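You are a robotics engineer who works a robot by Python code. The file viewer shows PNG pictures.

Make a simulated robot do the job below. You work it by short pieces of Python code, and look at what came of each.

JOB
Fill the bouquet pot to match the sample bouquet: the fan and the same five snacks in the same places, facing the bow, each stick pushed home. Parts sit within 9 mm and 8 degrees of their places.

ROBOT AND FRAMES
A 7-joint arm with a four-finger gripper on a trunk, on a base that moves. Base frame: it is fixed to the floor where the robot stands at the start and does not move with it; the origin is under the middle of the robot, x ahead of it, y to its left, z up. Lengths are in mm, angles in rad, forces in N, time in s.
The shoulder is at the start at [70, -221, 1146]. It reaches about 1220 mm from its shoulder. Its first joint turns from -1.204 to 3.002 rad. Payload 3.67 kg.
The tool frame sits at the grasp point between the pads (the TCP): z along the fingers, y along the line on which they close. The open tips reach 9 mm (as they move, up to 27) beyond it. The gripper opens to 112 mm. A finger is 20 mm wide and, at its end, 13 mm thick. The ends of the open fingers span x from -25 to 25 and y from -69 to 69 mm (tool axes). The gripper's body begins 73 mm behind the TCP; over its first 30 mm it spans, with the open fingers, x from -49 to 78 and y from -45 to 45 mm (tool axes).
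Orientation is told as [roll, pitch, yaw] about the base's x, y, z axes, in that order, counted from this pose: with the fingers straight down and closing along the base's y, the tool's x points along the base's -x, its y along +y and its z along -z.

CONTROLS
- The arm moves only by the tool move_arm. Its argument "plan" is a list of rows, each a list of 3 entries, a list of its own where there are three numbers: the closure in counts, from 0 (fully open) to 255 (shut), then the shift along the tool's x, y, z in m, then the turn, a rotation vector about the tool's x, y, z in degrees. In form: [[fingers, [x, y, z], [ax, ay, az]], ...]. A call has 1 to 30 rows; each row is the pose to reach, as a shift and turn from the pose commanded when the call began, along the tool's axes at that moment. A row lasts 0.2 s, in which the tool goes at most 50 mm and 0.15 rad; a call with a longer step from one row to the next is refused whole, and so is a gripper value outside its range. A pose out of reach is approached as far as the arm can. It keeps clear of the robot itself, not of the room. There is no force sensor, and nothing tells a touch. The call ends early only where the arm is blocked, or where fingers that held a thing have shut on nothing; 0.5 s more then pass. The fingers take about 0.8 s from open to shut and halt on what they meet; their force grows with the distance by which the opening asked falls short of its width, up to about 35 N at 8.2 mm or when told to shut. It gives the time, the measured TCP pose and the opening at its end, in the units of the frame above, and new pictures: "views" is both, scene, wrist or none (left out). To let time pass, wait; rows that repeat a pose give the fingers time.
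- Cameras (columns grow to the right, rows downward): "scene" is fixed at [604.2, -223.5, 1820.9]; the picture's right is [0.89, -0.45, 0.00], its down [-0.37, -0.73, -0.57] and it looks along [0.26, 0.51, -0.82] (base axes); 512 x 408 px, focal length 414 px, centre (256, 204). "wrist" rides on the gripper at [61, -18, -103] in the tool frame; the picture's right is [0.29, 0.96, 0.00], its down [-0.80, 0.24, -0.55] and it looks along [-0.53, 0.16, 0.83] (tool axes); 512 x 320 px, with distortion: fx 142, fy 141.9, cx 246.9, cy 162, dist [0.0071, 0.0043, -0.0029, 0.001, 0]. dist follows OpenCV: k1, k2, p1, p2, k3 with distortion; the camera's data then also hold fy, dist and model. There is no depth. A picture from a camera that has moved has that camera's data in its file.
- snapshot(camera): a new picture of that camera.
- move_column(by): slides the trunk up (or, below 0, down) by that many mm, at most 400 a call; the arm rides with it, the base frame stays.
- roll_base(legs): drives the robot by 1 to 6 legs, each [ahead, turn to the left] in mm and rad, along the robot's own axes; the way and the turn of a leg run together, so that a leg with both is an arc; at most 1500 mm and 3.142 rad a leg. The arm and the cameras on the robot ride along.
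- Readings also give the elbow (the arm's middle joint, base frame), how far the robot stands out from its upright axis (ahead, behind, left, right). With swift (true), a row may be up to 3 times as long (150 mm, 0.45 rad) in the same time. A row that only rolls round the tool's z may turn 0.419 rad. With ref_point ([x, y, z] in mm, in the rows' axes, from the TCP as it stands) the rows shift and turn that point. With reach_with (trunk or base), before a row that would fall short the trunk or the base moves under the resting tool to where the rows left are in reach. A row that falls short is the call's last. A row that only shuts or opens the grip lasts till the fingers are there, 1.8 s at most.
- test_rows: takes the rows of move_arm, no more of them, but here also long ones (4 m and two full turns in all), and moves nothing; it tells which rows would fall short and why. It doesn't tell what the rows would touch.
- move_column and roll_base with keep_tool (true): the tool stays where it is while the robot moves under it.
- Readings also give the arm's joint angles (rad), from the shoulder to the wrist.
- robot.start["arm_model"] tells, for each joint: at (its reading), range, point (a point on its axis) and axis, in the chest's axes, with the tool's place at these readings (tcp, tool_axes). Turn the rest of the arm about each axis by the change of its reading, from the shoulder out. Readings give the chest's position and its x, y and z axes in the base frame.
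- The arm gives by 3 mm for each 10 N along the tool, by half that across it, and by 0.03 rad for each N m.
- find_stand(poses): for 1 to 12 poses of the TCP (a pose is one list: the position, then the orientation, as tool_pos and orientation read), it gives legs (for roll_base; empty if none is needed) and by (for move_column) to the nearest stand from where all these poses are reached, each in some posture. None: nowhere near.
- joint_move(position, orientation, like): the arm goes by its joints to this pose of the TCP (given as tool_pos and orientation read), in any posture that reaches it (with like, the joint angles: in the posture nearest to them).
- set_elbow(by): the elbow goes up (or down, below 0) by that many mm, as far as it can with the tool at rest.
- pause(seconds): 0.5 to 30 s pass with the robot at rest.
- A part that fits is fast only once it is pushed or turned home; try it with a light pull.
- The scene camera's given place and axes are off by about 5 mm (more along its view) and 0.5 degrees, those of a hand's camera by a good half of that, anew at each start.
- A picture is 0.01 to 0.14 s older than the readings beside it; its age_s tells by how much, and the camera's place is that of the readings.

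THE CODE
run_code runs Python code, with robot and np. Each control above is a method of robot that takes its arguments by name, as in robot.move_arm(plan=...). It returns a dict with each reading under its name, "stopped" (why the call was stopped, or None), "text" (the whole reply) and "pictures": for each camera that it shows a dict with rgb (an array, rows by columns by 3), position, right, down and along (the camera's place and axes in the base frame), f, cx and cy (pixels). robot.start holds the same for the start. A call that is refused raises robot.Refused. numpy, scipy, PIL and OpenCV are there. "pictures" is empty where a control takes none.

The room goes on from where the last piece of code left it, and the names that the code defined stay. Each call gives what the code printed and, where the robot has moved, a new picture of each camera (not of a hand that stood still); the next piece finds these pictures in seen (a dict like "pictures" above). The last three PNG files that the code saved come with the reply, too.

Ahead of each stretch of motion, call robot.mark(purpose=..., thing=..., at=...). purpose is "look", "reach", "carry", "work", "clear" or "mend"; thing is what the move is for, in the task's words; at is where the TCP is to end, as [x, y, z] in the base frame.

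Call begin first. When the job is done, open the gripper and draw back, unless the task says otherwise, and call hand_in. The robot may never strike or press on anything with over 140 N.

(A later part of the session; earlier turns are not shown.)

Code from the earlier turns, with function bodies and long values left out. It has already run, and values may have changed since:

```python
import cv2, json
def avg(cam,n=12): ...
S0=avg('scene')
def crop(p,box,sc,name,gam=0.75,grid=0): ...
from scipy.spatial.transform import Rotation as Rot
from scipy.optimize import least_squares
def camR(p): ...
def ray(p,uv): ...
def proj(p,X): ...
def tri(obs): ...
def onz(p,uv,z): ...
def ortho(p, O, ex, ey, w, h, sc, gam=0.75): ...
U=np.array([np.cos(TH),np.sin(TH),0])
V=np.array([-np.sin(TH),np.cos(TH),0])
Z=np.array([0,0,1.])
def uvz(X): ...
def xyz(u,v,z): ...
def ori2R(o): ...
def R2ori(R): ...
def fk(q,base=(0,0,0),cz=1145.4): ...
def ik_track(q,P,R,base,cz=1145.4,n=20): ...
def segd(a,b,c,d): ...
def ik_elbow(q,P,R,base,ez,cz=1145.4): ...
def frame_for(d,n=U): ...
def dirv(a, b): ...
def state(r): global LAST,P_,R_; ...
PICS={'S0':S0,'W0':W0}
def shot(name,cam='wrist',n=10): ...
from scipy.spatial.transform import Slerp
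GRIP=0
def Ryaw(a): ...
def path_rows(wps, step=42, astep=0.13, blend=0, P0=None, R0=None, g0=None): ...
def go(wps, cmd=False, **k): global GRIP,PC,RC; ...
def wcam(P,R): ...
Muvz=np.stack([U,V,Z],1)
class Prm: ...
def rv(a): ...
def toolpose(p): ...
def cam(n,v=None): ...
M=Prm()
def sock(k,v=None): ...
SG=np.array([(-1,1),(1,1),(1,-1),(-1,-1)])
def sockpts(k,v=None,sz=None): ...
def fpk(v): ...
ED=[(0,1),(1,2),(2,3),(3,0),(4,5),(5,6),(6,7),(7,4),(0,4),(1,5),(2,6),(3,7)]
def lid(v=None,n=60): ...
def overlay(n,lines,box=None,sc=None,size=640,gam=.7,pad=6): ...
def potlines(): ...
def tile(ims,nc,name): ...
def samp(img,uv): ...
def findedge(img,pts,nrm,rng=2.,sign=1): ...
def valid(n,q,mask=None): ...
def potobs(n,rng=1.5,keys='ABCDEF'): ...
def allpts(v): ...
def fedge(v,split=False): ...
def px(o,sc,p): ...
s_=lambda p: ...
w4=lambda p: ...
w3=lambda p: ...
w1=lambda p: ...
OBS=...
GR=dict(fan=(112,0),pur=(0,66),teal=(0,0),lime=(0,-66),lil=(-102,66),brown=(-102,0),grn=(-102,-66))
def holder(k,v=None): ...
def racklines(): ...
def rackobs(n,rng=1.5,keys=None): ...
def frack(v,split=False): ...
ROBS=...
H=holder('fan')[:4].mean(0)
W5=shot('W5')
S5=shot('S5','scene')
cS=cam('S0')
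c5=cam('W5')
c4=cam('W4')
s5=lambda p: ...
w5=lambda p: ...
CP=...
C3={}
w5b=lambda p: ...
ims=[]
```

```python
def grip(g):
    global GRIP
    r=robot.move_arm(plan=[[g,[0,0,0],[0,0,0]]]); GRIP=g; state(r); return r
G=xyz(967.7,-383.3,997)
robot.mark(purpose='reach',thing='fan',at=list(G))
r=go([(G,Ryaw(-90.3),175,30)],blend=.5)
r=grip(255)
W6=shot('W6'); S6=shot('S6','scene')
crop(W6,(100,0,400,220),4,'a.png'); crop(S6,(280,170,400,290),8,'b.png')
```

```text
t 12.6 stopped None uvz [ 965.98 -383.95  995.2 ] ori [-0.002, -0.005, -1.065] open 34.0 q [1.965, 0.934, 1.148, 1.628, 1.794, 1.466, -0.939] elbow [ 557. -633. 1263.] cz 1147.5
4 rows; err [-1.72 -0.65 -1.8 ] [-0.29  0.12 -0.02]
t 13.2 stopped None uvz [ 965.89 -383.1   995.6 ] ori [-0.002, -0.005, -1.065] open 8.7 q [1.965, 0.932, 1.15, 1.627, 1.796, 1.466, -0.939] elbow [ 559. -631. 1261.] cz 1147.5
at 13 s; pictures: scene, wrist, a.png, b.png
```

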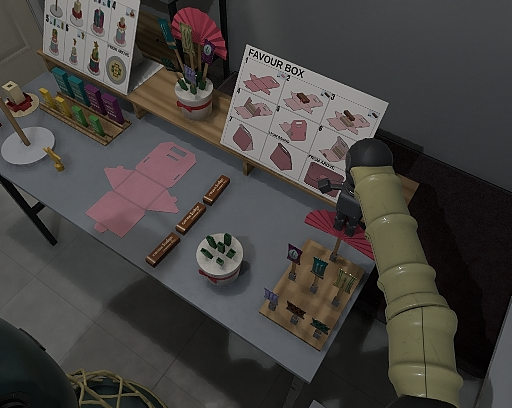

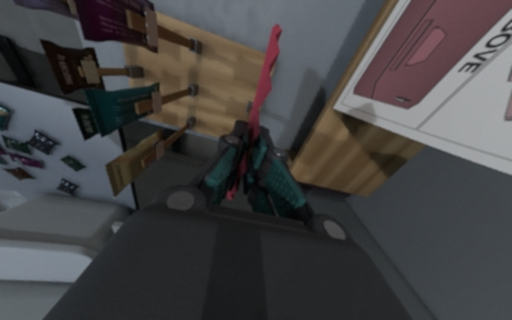

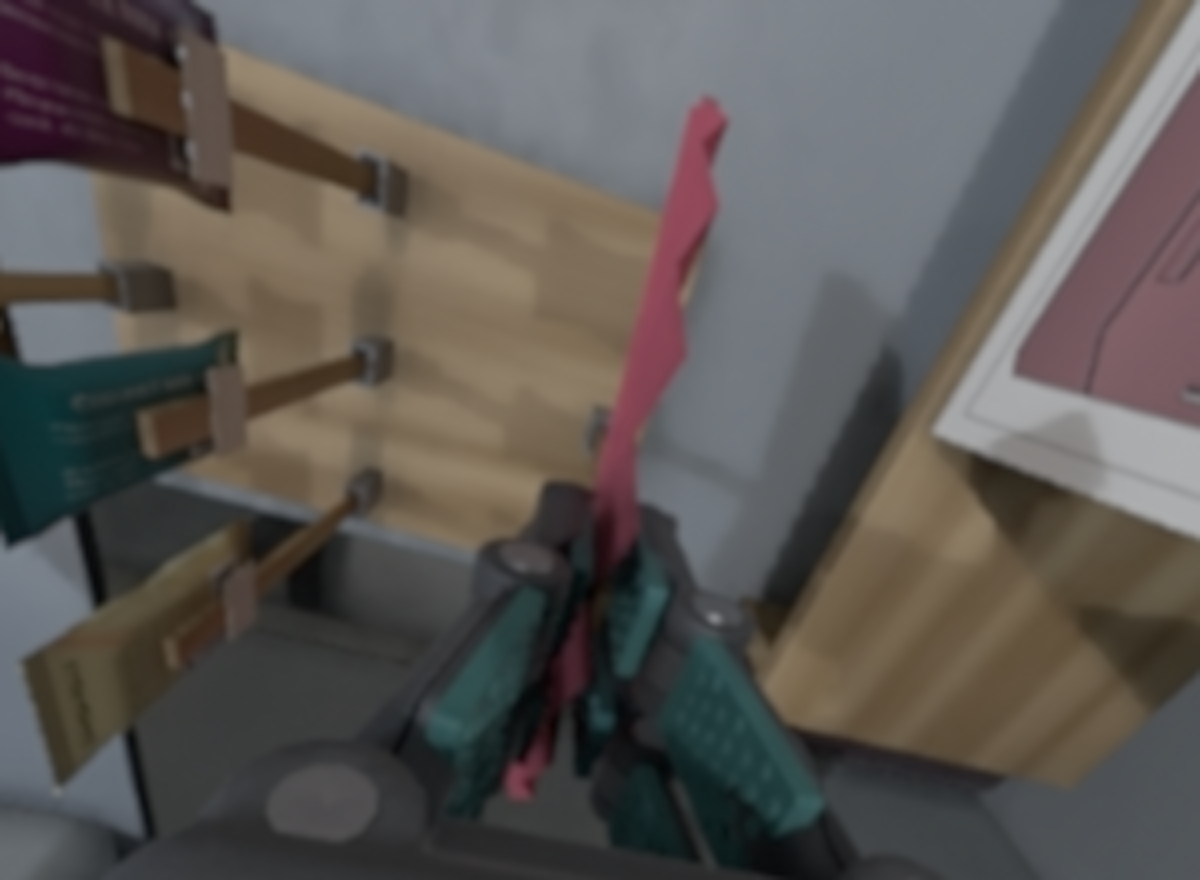

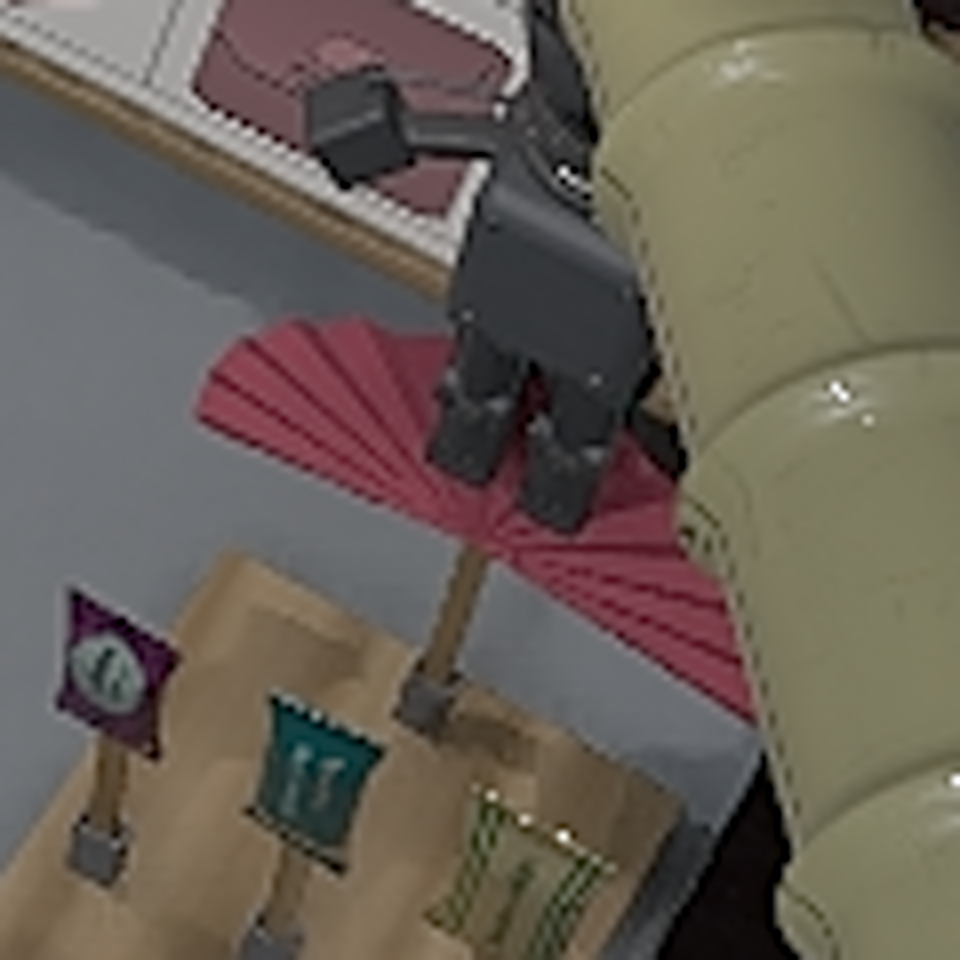

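```python
Pg,Rg=toolpose(W6); h=holder('fan'); print('holder top/bottom in tool',Rg.T@(h[:4].mean(0)-Pg),Rg.T@(h[4:].mean(0)-Pg))
m,n_,w_,d=sock('A')
robot.mark(purpose='carry',thing='fan',at=list(m+d*175))
r=go([(PC+Z*55,RC,255,22)],cmd=True,blend=.5)
W7=shot('W7'); S7=shot('S7','scene')
crop(W7,(100,0,400,220),4,'a.png'); crop(S7,(310,205,370,270),16,'b.png',grid=5)
```

```text
holder top/bottom in tool [  1.43   4.89 177.63] [  1.53   4.95 204.69]
t 14.4 stopped None uvz [ 964.86 -383.09 1049.1 ] ori [-0.002, -0.005, -1.065] open 8.7 q [2.025, 0.925, 1.166, 1.609, 1.834, 1.532, -0.949] elbow [ 554. -629. 1287.] cz 1147.5
4 rows; err [-2.84  0.21 -2.9 ] [-0.29  0.12 -0.02]
at 14 s; pictures: scene, wrist, a.png, b.png
```

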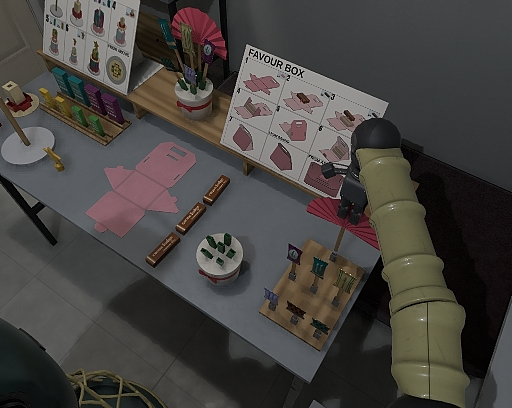

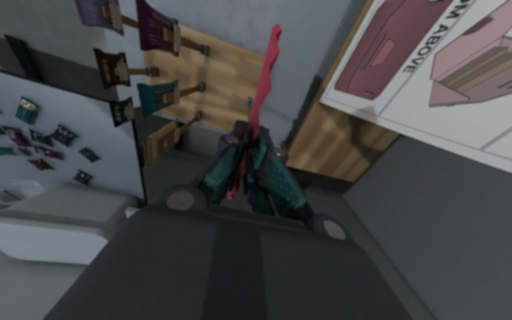

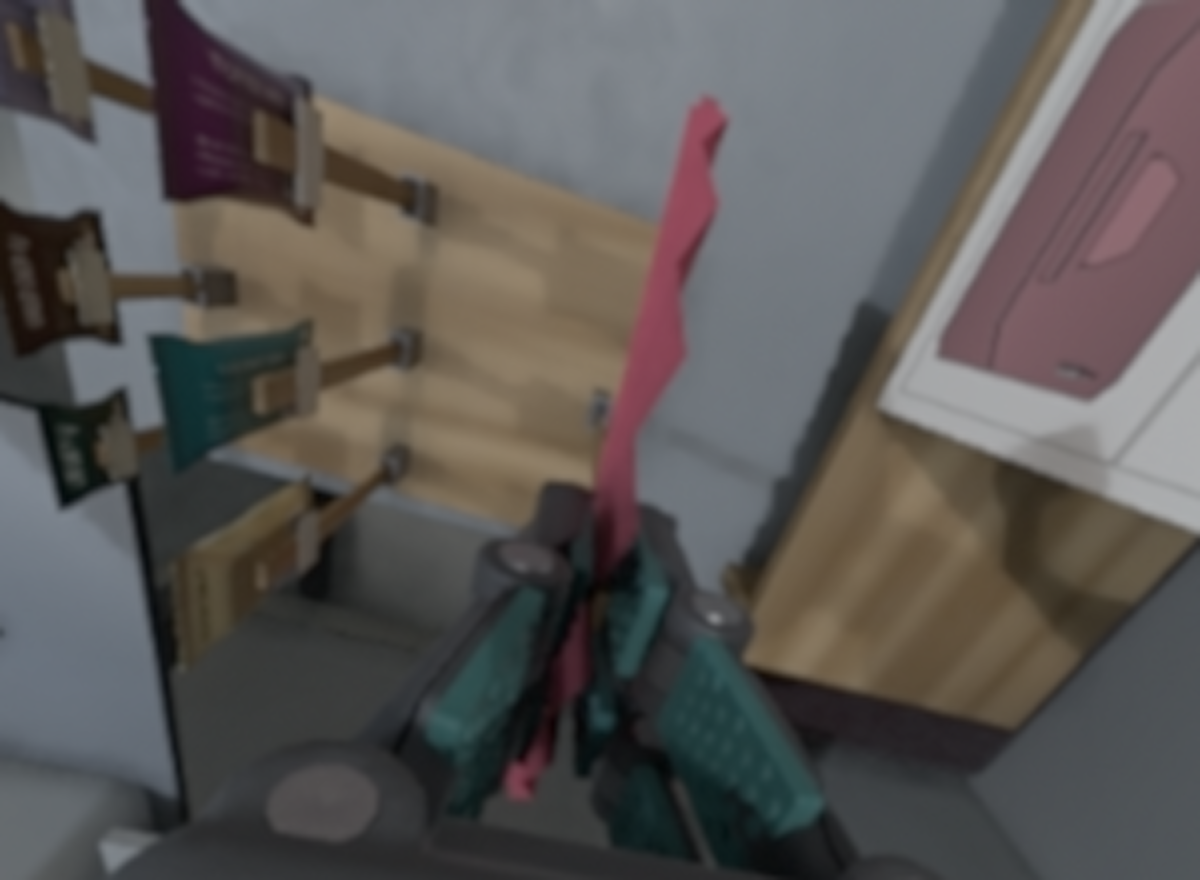

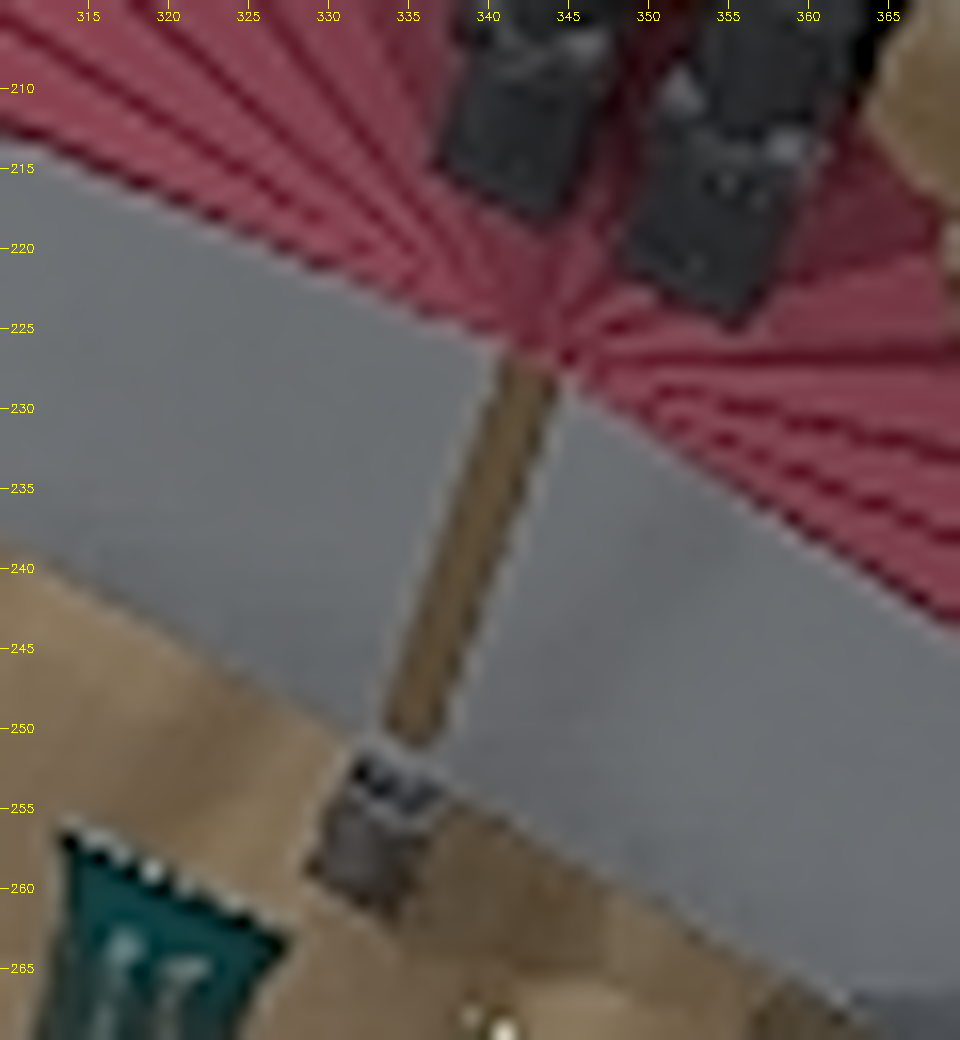

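```python
P7,R7=toolpose(S7) if 'dist' in S7 else toolpose(W7)
for L in (200,204,208,212): print(L,proj(cS,P7+R7@np.array([1.45,4.9-1.5,L])))
PY=0.1
NOM=dict(A=(7.95,0),B=(-.15,17),C=(-.15,-.1),D=(-.15,-17),E=(-12.3,13.65),F=(-12.3,-13.65))
def sockf(k):
    m=Muvz@M.v[k][:3]; d=dirv(*NOM[k]); n=U-(U@d)*d; n/=np.linalg.norm(n); n=rv(d*PY)@n
    return m,frame_for(d,n)
def insert_pose(k,tip,h,Rs=np.eye(3),off=(0,0)):
    # tip: stick end in tool frame; Rs: stick axes in tool frame; h: height of the end over the mouth
    m,F=sockf(k); R=F@Rs.T; return m+F@np.array([off[0],off[1],-h])-R@tip,R
def tiperr(k,tip,P,R,Rs=np.eye(3)):
    m,F=sockf(k); return F.T@(P+R@tip-m),np.degrees(Rot.from_matrix(F.T@R@Rs).as_rotvec())
tipF=np.array([1.45,4.9,207.])
Pi,Ri=insert_pose('A',tipF,10); print(uvz(Pi))
Pa,_=insert_pose('A',tipF,30)
r=go([(xyz(945,-250,1135),Slerp([0,1],Rot.from_matrix([RC,Ri]))(.6).as_matrix(),255),(Pa,Ri,255),(Pi,Ri,255,15)],blend=.7)
W8=shot('W8'); S8=shot('S8','scene')
print(tiperr('A',tipF,*toolpose(W8)))
crop(W8,(180,40,320,160),8,'a.png',grid=10); crop(S8,(200,195,260,260),16,'b.png',grid=5)
```

```text
200 [[335.25 249.28]]
204 [[335. 250.]]
208 [[334.76 250.71]]
212 [[334.52 251.43]]
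[ 843.78 -142.8  1124.96]
t 17.0 stopped None uvz [ 844.85 -142.48 1128.4 ] ori [-0.14, 0.004, -1.06] open 8.7 q [2.108, 0.7, 1.274, 1.831, 2.1, 1.599, -0.518] elbow [ 609. -545. 1355.] cz 1146.0
11 rows; err [1.08 0.32 3.44] [ 0.22  0.07 -0.13]
(array([  0.57,  -0.66, -13.69]), array([0.11, 0.22, 0.09]))
at 17 s; pictures: scene, wrist, a.png, b.png
```

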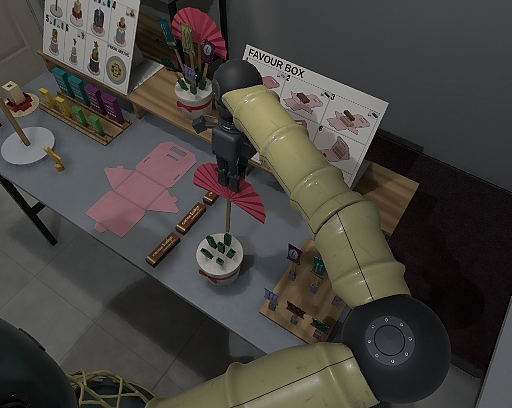

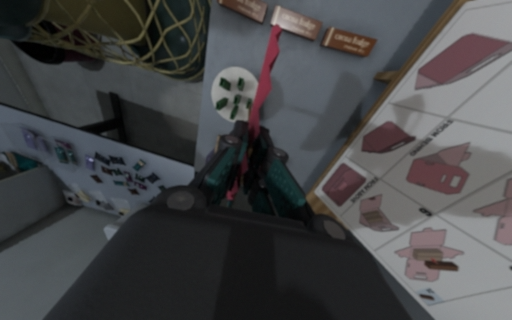

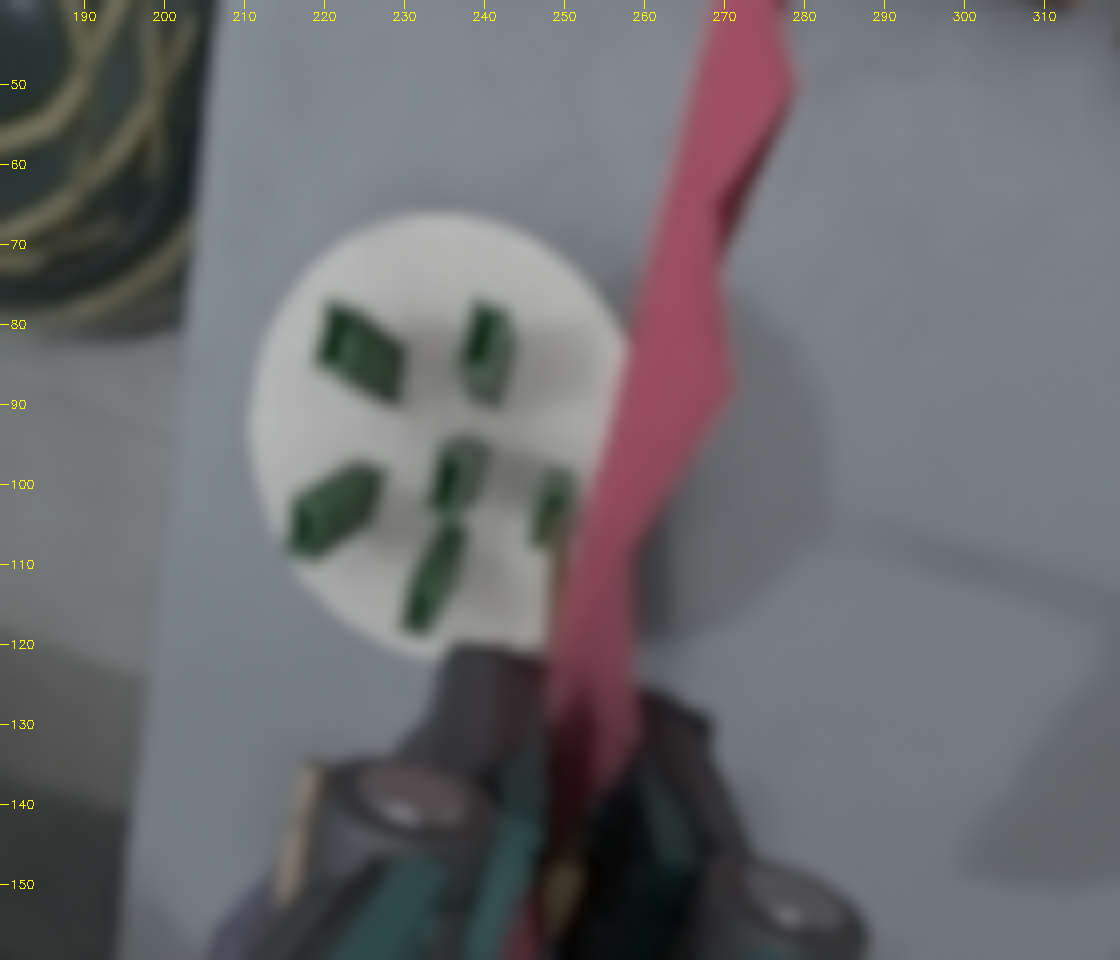

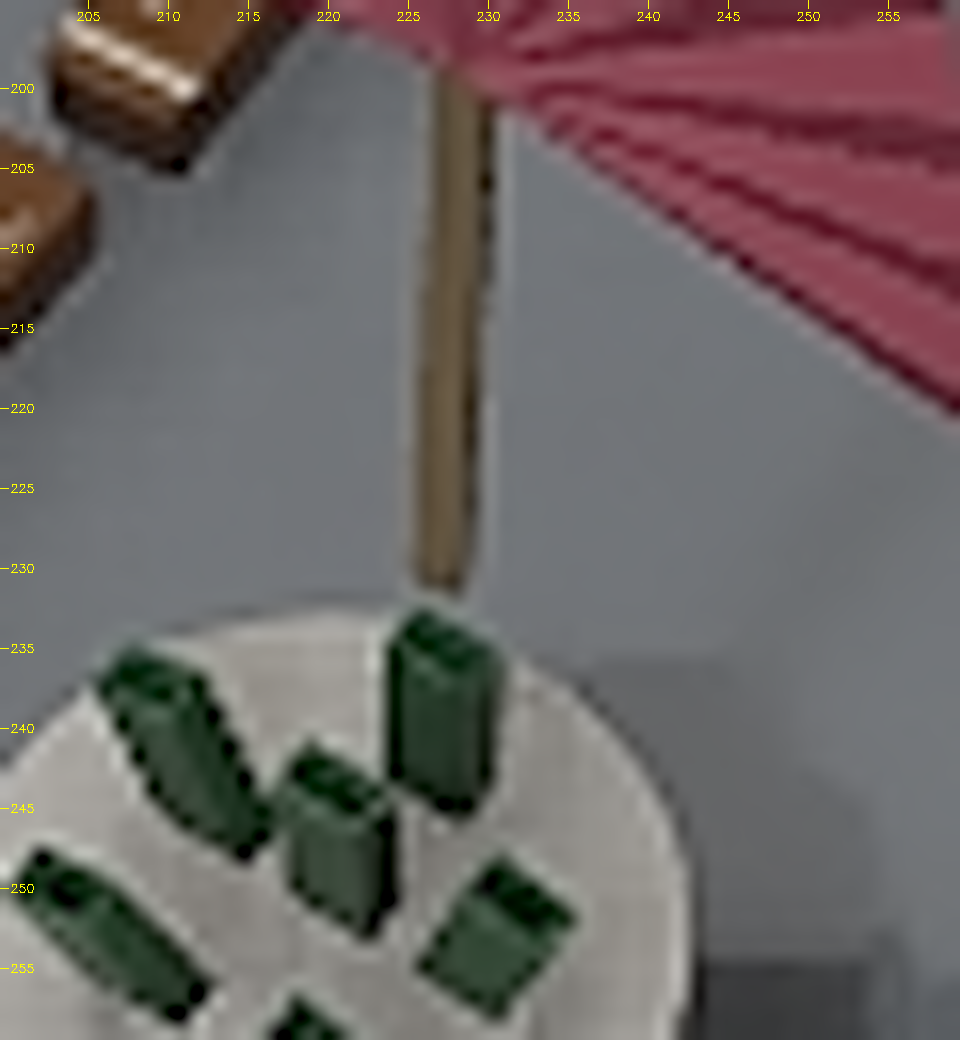

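```python
def mk(n,polys):
    m=np.zeros(PICS[n]['rgb'].shape[:2],np.uint8)
    for p in polys: cv2.fillPoly(m,[np.int32(p)],1)
    PICS[n]['mask']=m
def refine(n,keys='ABCDEF',sd=(.4,.07)):
    global OBS
    keep=OBS; M.add('d'+n,np.zeros(6),[sd[0]]*3+[sd[1]]*3)
    for it in range(3):
        OBS={n:potobs(n,1.5,keys)}; M.solve(fedge,['d'+n])
    e=fedge(M.v,True)[n]; print(n,len(e),e.std().round(2),M.v['d'+n]); keep.update(OBS); OBS=keep
def tp(n):
    P,R=toolpose(PICS[n]); d=M.v.get('d'+n,np.zeros(6)); return P+d[:3],R@rv(d[3:])
mk('W8',[[(265,0),(512,0),(512,320),(0,320),(0,200),(190,150),(230,117),(245,117),(245,103),(252,97)]])
refine('W8'); print(tiperr('A',tipF,*tp('W8')))
def sticklines(P,R,tip,L=110,Rs=np.eye(3),w=10,t=3):
    c=[tip+Rs@np.array([a*w/2,b*t/2,-z]) for z in (0,L) for a,b in SG]; X=P+np.array(c)@R.T
    return [X[list(e)] for e in ED]
def axisline(k,L=130):
    m,F=sockf(k); return [np.array([m,m-F[:,2]*L])]
def mouth(k): return [sockpts(k)[[0,1,2,3,0]]]
ls=sticklines(*tp('W8'),tipF)+mouth('A')
tile([overlay('W8',ls,size=900),overlay('S8',ls+axisline('A'),size=900)],2,'a.png')
def stickoff(n,a,b,rng=1.3,hw=None):
    # lateral offset (mm, + = to the picture's left of a->b) of the stick's edges from the 3D line a-b
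    c=cam(n); X=a+(b-a)*np.linspace(0,1,12)[:,None]; uv=proj(c,X); tg=uv[-1]-uv[0]; tg/=np.linalg.norm(tg); nr=np.array([tg[1],-tg[0]])
    img=np.float32(c['f32']); im=img[...,2]; N=np.tile(nr,(len(uv),1))
    t1,g1=findedge(im,uv+hw*N,N,rng); t2,g2=findedge(im,uv-hw*N,-N,rng)
    s=np.linalg.norm(X-c['position'],axis=1)/c['f']
    print(n,nr,'centre',(t1-t2)/2*s,'width',(2*hw+t1+t2)*s)
m,F=sockf('A'); stickoff('S8',m-F[:,2]*25,m-F[:,2]*120,hw=2)
```

```text
W8 121 0.16 [ 0.33 -0.07  0.67 -0.04 -0.05 -0.02]
(array([  0.17,  -0.35, -14.39]), array([0.06, 0.17, 0.06]))
S8 [-1.   -0.05] centre [0.88 0.75 0.99 1.23 1.46 1.58 1.81 1.79 0.83 0.71 0.82 1.16] width [ 9.78  9.96  9.9   9.83  9.76  9.94  9.39 10.29 10.7   9.92  9.61  9.32]
at 17 s; pictures: a.png
```

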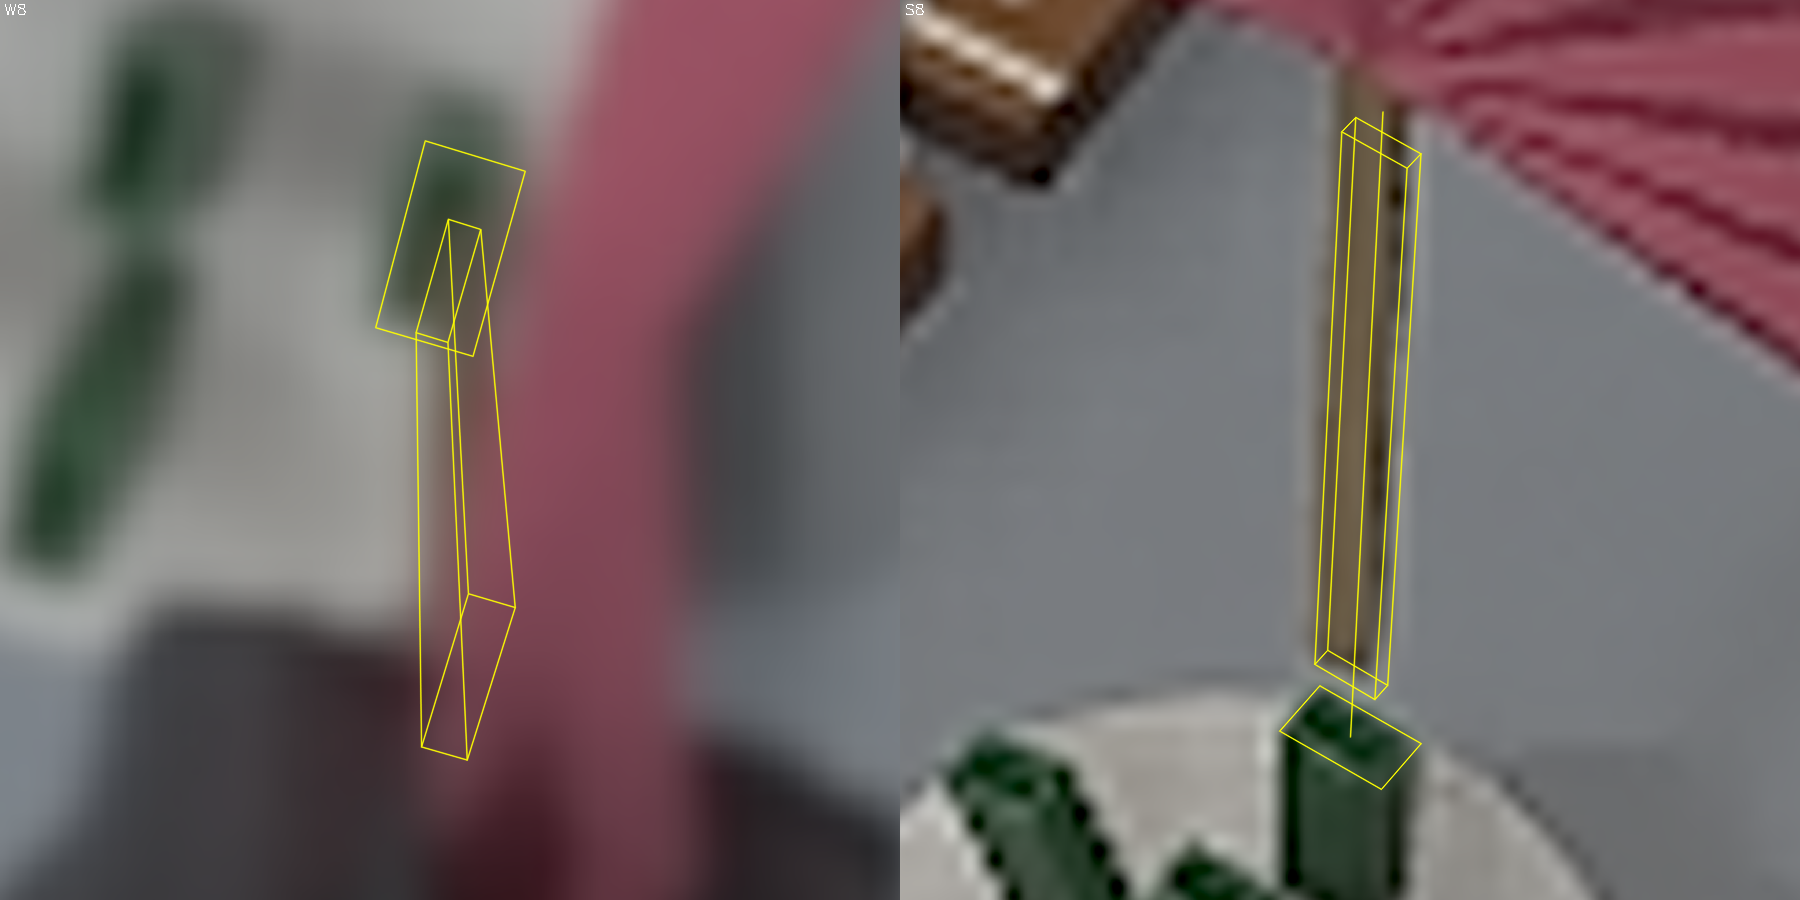

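```python
def slide(k,dxy,dz1,dz2=0,step=6,drot=None,tip=None,g=None):
    # in socket axes: side shift with dz1, then dz2 straight
    m,F=sockf(k); g=GRIP if g is None else g
    R=RC; P=PC+F@np.array([dxy[0],dxy[1],dz1])
    if drot is not None: R=F@rv(drot)@F.T@RC; P=P+RC@tip-R@tip
    w=[(P,R,g,step)]
    if dz2: w.append((P+F[:,2]*dz2,R,g,step))
    return go(w,cmd=True)
slide('A',(-.8,.25),8,14.5)
W9=shot('W9'); S9=shot('S9','scene'); W9['mask']=W8['mask']; refine('W9','BCDEF')
print(tiperr('A',tipF,*tp('W9')))
ls=sticklines(*tp('W9'),tipF)+mouth('A')
tile([overlay('W9',ls,size=900),overlay('S9',ls+axisline('A'),size=900)],2,'a.png')
stickoff('S9',m-F[:,2]*20,m-F[:,2]*100,hw=2)
tile([crop(W8,(200,20,320,210),5,None),crop(W9,(200,20,320,210),5,None)],2,'b.png')
```

```text
t 18.1 stopped None uvz [ 842.22 -142.27 1105.4 ] ori [-0.141, -0.002, -1.06] open 8.7 q [2.089, 0.703, 1.257, 1.852, 2.077, 1.571, -0.51] elbow [ 612. -547. 1343.] cz 1146.0
4 rows; err [1.31 1.33 2.76] [-0.13  0.13 -0.13]
W9 122 0.15 [ 0.33  0.1   0.47 -0.05 -0.03 -0.03]
(array([-0.78,  1.08,  9.08]), array([ 0.04, -0.13,  0.1 ]))
S9 [-1.   -0.05] centre [ 0.25  0.25  0.5   0.74  0.25 -0.49 -0.49 -0.48 -0.24  0.    0.12  0.35] width [10.07  9.51  9.95  9.9   9.35  9.79 10.22  9.68  9.63  9.57  9.75  9.7 ]
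at 18 s; pictures: scene, wrist, a.png, b.png
```

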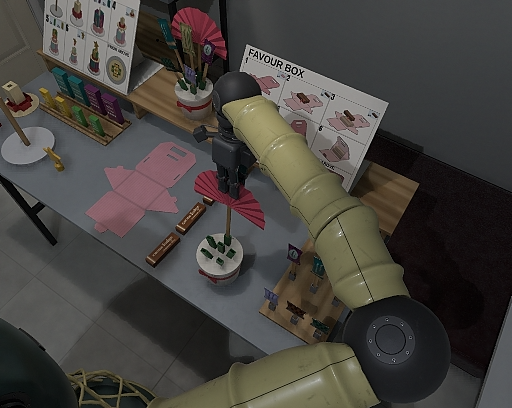

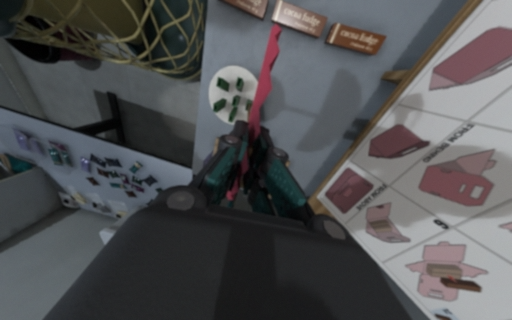

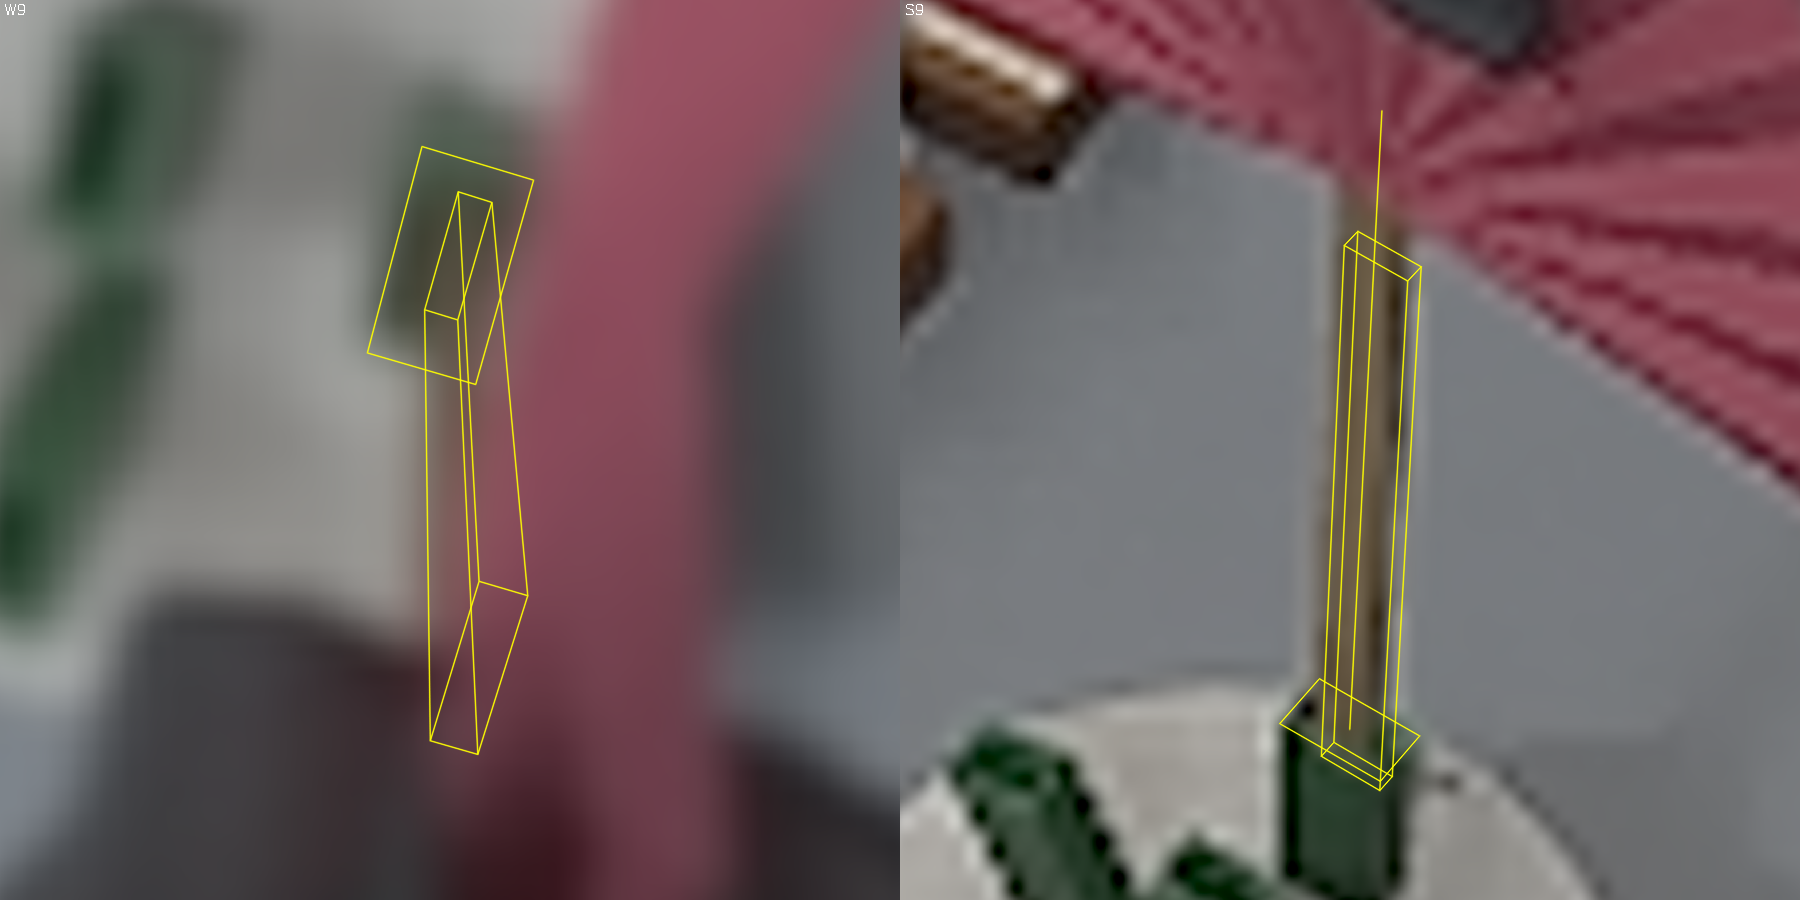

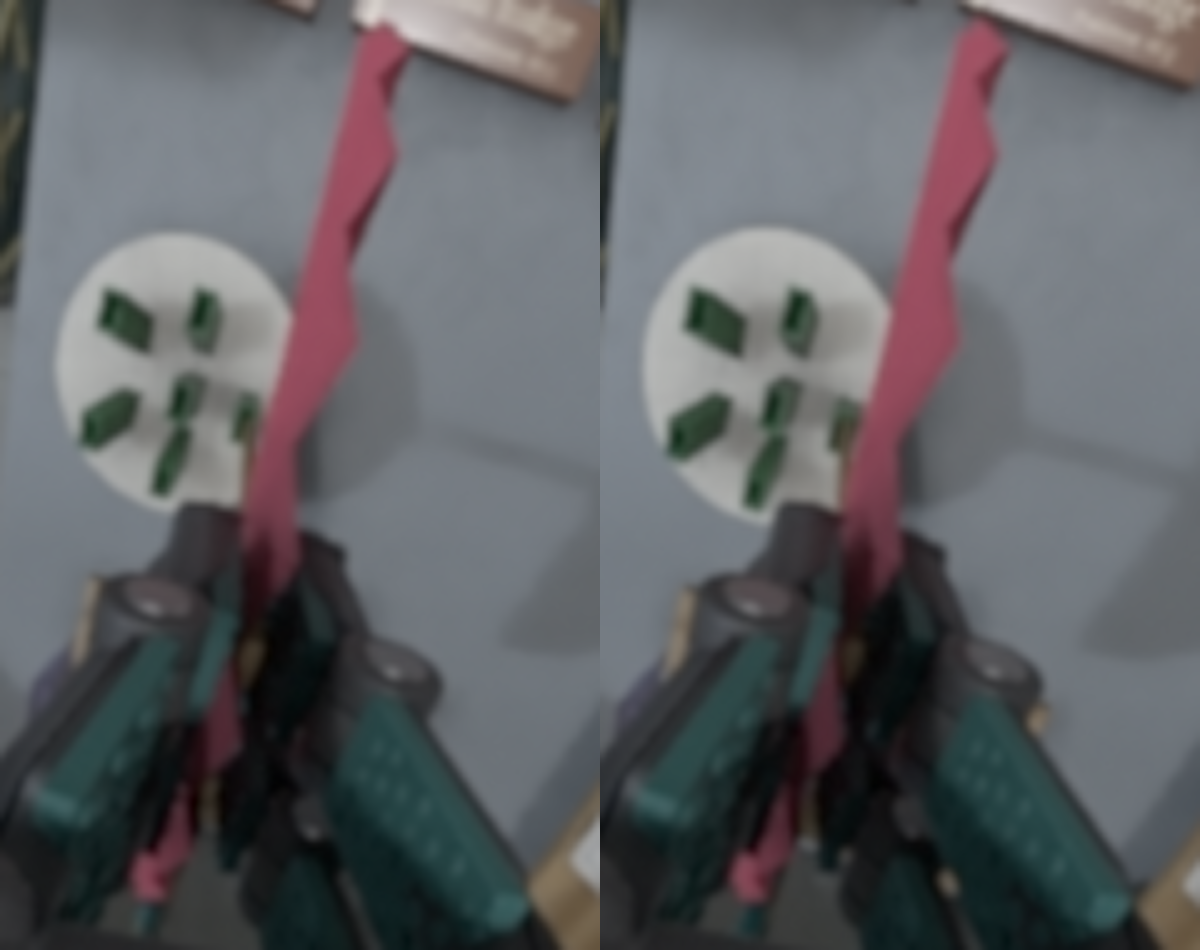

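```python
pc=Muvz@M.v['pot'][:3]
sp=lambda p:px((150,0),9,p)
def sampT(x): 
    R=rv([0,0,x[3]]); return lambda X:(np.atleast_2d(X)-pc)@R.T+Muvz@x[:3]
def f(x):
    T=sampT(x); L=proj(cS,T(lid(n=360)))
    e=[L[:,0].min()-sp((220,0))[0],L[:,0].max()-sp((570,0))[0],L[:,1].max()-sp((0,912))[1]]
    for k,i,p in [('E',7,(330,818)),('F',7,(405,855)),('D',7,(478,812)),('B',7,(355,756))]: e+=list(proj(cS,T(sockpts(k)[i]))[0]-sp(p))
    for k,p,L_ in [('A',(440,375),x[4]),('B',(103,172),x[5]),('C',(320,218),x[6]),('D',(545,378),x[7]),('E',(128,518),x[8]),('F',(357,612),x[9])]:
        m,F=sockf(k); e+=list(proj(cS,T(m-F[:,2]*L_-F[:,1]*(3 if k=='A' else 5.7)))[0]-sp(p))
    return e
r=least_squares(f,[1120,280,950,0,90,160,160,160,90,90]); print(r.x,r.fun); xs=r.x; T=sampT(xs)
print('free lengths: fan hub',915-788.5,{k:round(np.mean([C3[k][c][2] for c in ('tl','tr') if c in C3[k]])-788.5,1) for k in C3})
ls=[T(l) for l in potlines()]
DIM=dict(B=(36.3,115,203),C=(44,115,209.7),D=(37.5,115,193.7),E=(45.7,75.7,124.5),F=(39.4,68.4,133.3))
for k,(w,a,b) in DIM.items():
    m,F=sockf(k); ls.append(T(m+np.array([[w/2,-5.7,35-a],[-w/2,-5.7,35-a],[-w/2,-5.7,35-b],[w/2,-5.7,35-b],[w/2,-5.7,35-a]])@F.T))
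m,F=sockf('A'); t=np.radians(np.linspace(-100,100,30)); ls.append(T(m+np.vstack([[0,-3,-91.5],np.c_[100*np.sin(t),-3+0*t,-91.5-100*np.cos(t)],[0,-3,-91.5]])@F.T))
tile([overlay('S0',ls,size=1100)],1,'a.png')
```

```text
[1153.54  220.38  984.25    0.5    92.84  164.52  170.34  155.12   89.78   94.86] [-0.42 -0.   -0.97 -0.09 -0.06 -0.02  0.01  0.28  0.25  0.75  0.52  0.1  -0.    0.05 -0.02 -0.34  0.05  0.02  0.   -0.38  0.24  0.11 -0.01]
free lengths: fan hub 126.5 {'pur': np.float64(193.7), 'teal': np.float64(203.2), 'lime': np.float64(209.8), 'lil': np.float64(133.3), 'brown': np.float64(129.6), 'grn': np.float64(124.5)}
at 18 s; pictures: a.png
```

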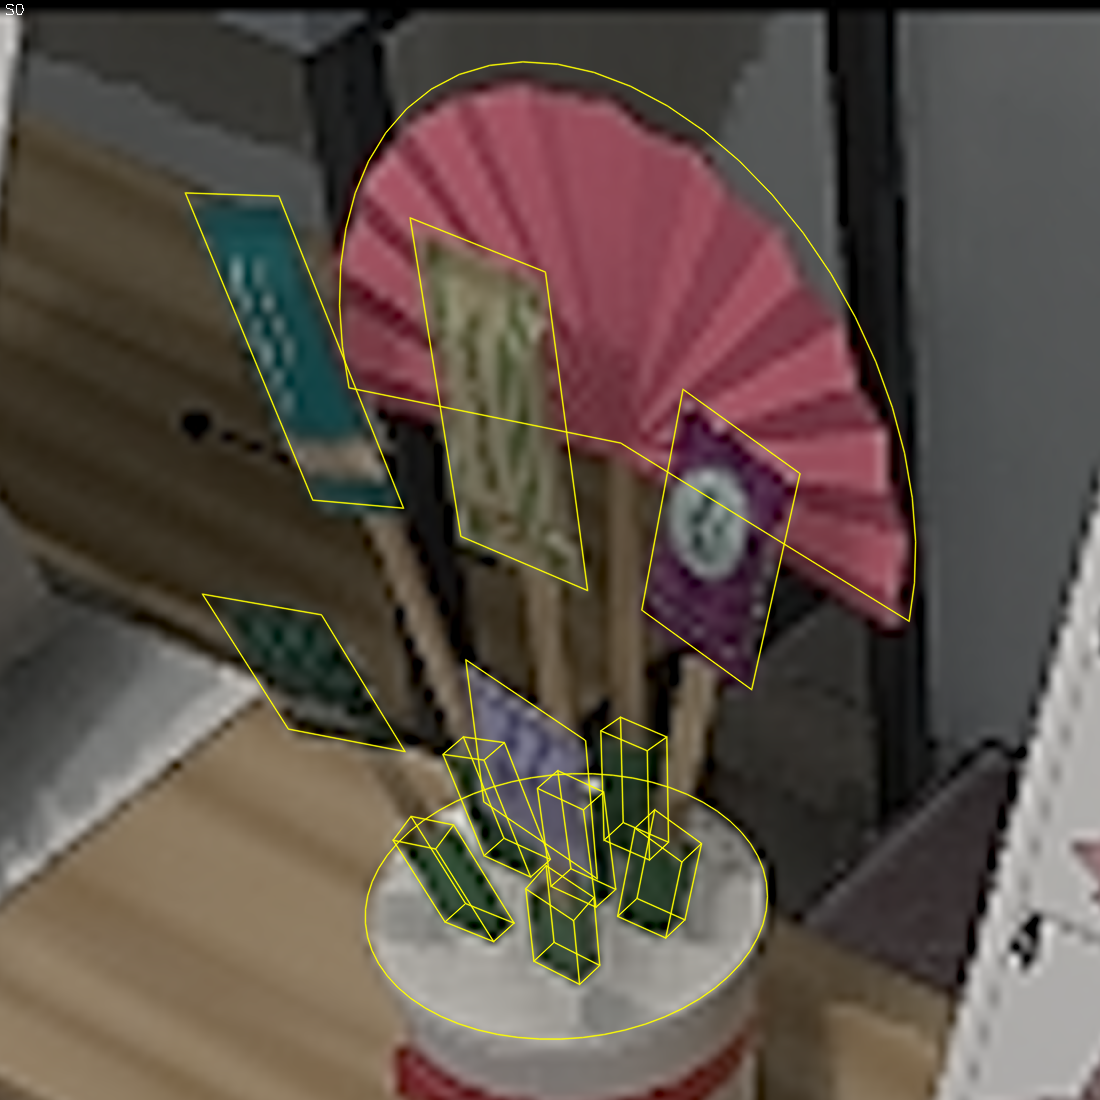

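```python
robot.mark(purpose='work',thing='fan',at=list(insert_pose('A',tipF,-36)[0]))
slide('A',(0,-.5),10,25,step=7)
W10=shot('W10'); S10=shot('S10','scene'); W10['mask']=W8['mask']; refine('W10','BCDEF')
print(tiperr('A',tipF,*tp('W10')))
def fanlines(D):
    m,F=sockf('A'); t=np.radians(np.linspace(-100,100,30)); h=D-126.5
    return [m+np.vstack([[0,-3,h],np.c_[100*np.sin(t),-3+0*t,h-100*np.cos(t)],[0,-3,h]])@F.T]
tile([overlay('S9',fanlines(9)+[lid()],size=900),overlay('S10',fanlines(36)+[lid()],size=900)],2,'a.png')
tile([crop(W9,(200,20,320,210),5,None),crop(W10,(200,20,320,210),5,None)],2,'b.png')
```

```text
t 19.7 stopped None uvz [ 837.46 -142.58 1082.4 ] ori [-0.132, 0.004, -1.062] open 8.7 q [2.07, 0.712, 1.239, 1.881, 2.049, 1.531, -0.497] elbow [ 613. -549. 1335.] cz 1147.0
6 rows; err [ 1.88  1.02 14.36] [ 0.22 -0.39 -0.25]
W10 119 0.16 [ 0.56  0.21  0.21 -0.06 -0.04 -0.02]
(array([ 0.73,  1.63, 32.88]), array([-0.44,  0.18,  0.12]))
at 20 s; pictures: scene, wrist, a.png, b.png
```

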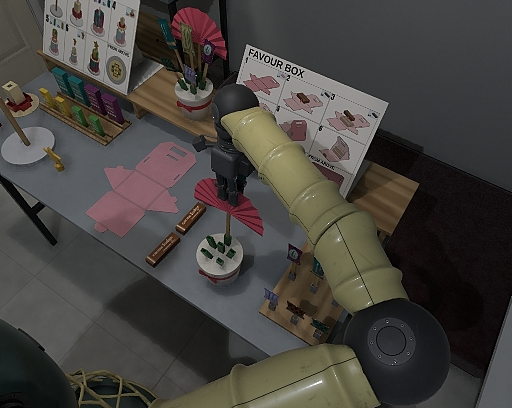

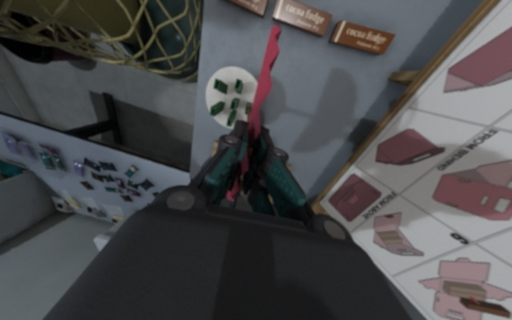

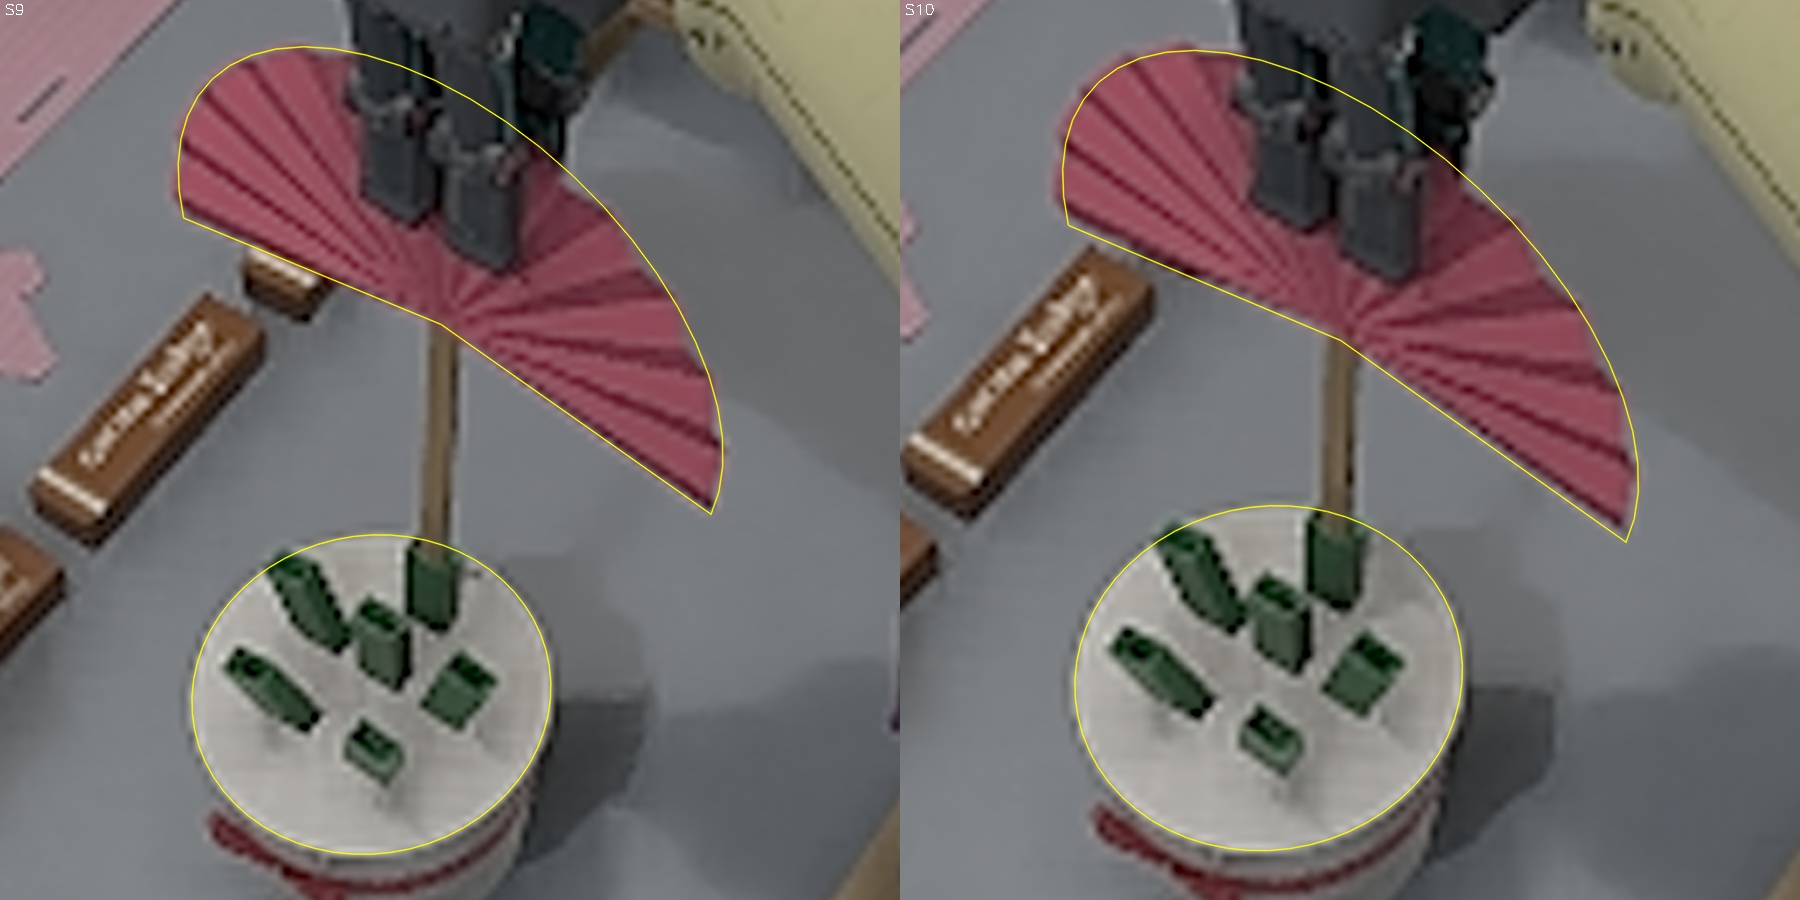

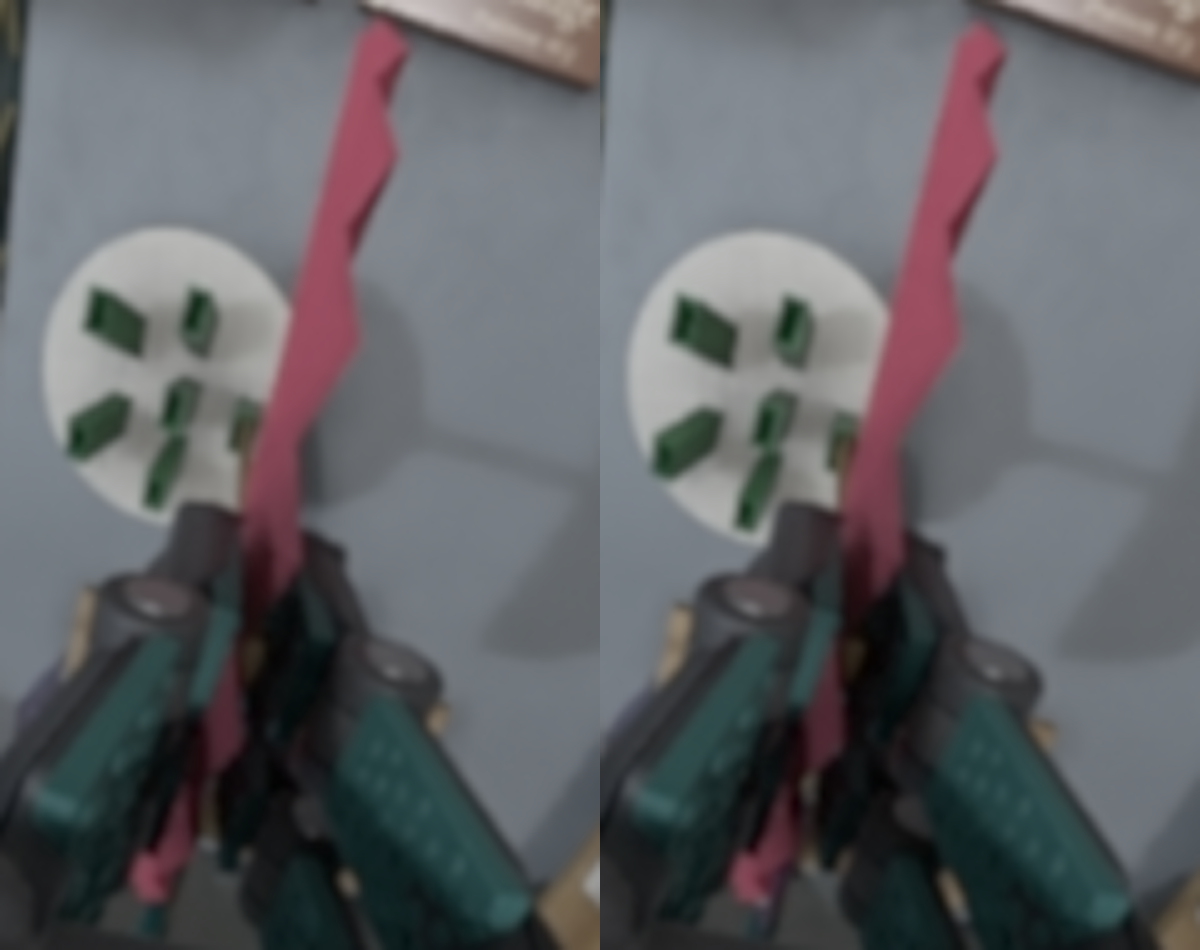

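```python
SA=dict(S0); SA['f32']=np.mean([PICS[n]['f32'] for n in ('S0','S3','S4','S5','S6','S7')],0); PICS['SA']=SA
crop(SA,(152,2,232,72),15,'a.png',grid=5,gam=.6); crop(SA,(155,52,225,122),15,'b.png',grid=5,gam=.6); crop(S10,(190,175,270,255),14,'c.png',grid=5,gam=.6)
```

```text
at 20 s; pictures: a.png, b.png, c.png
```

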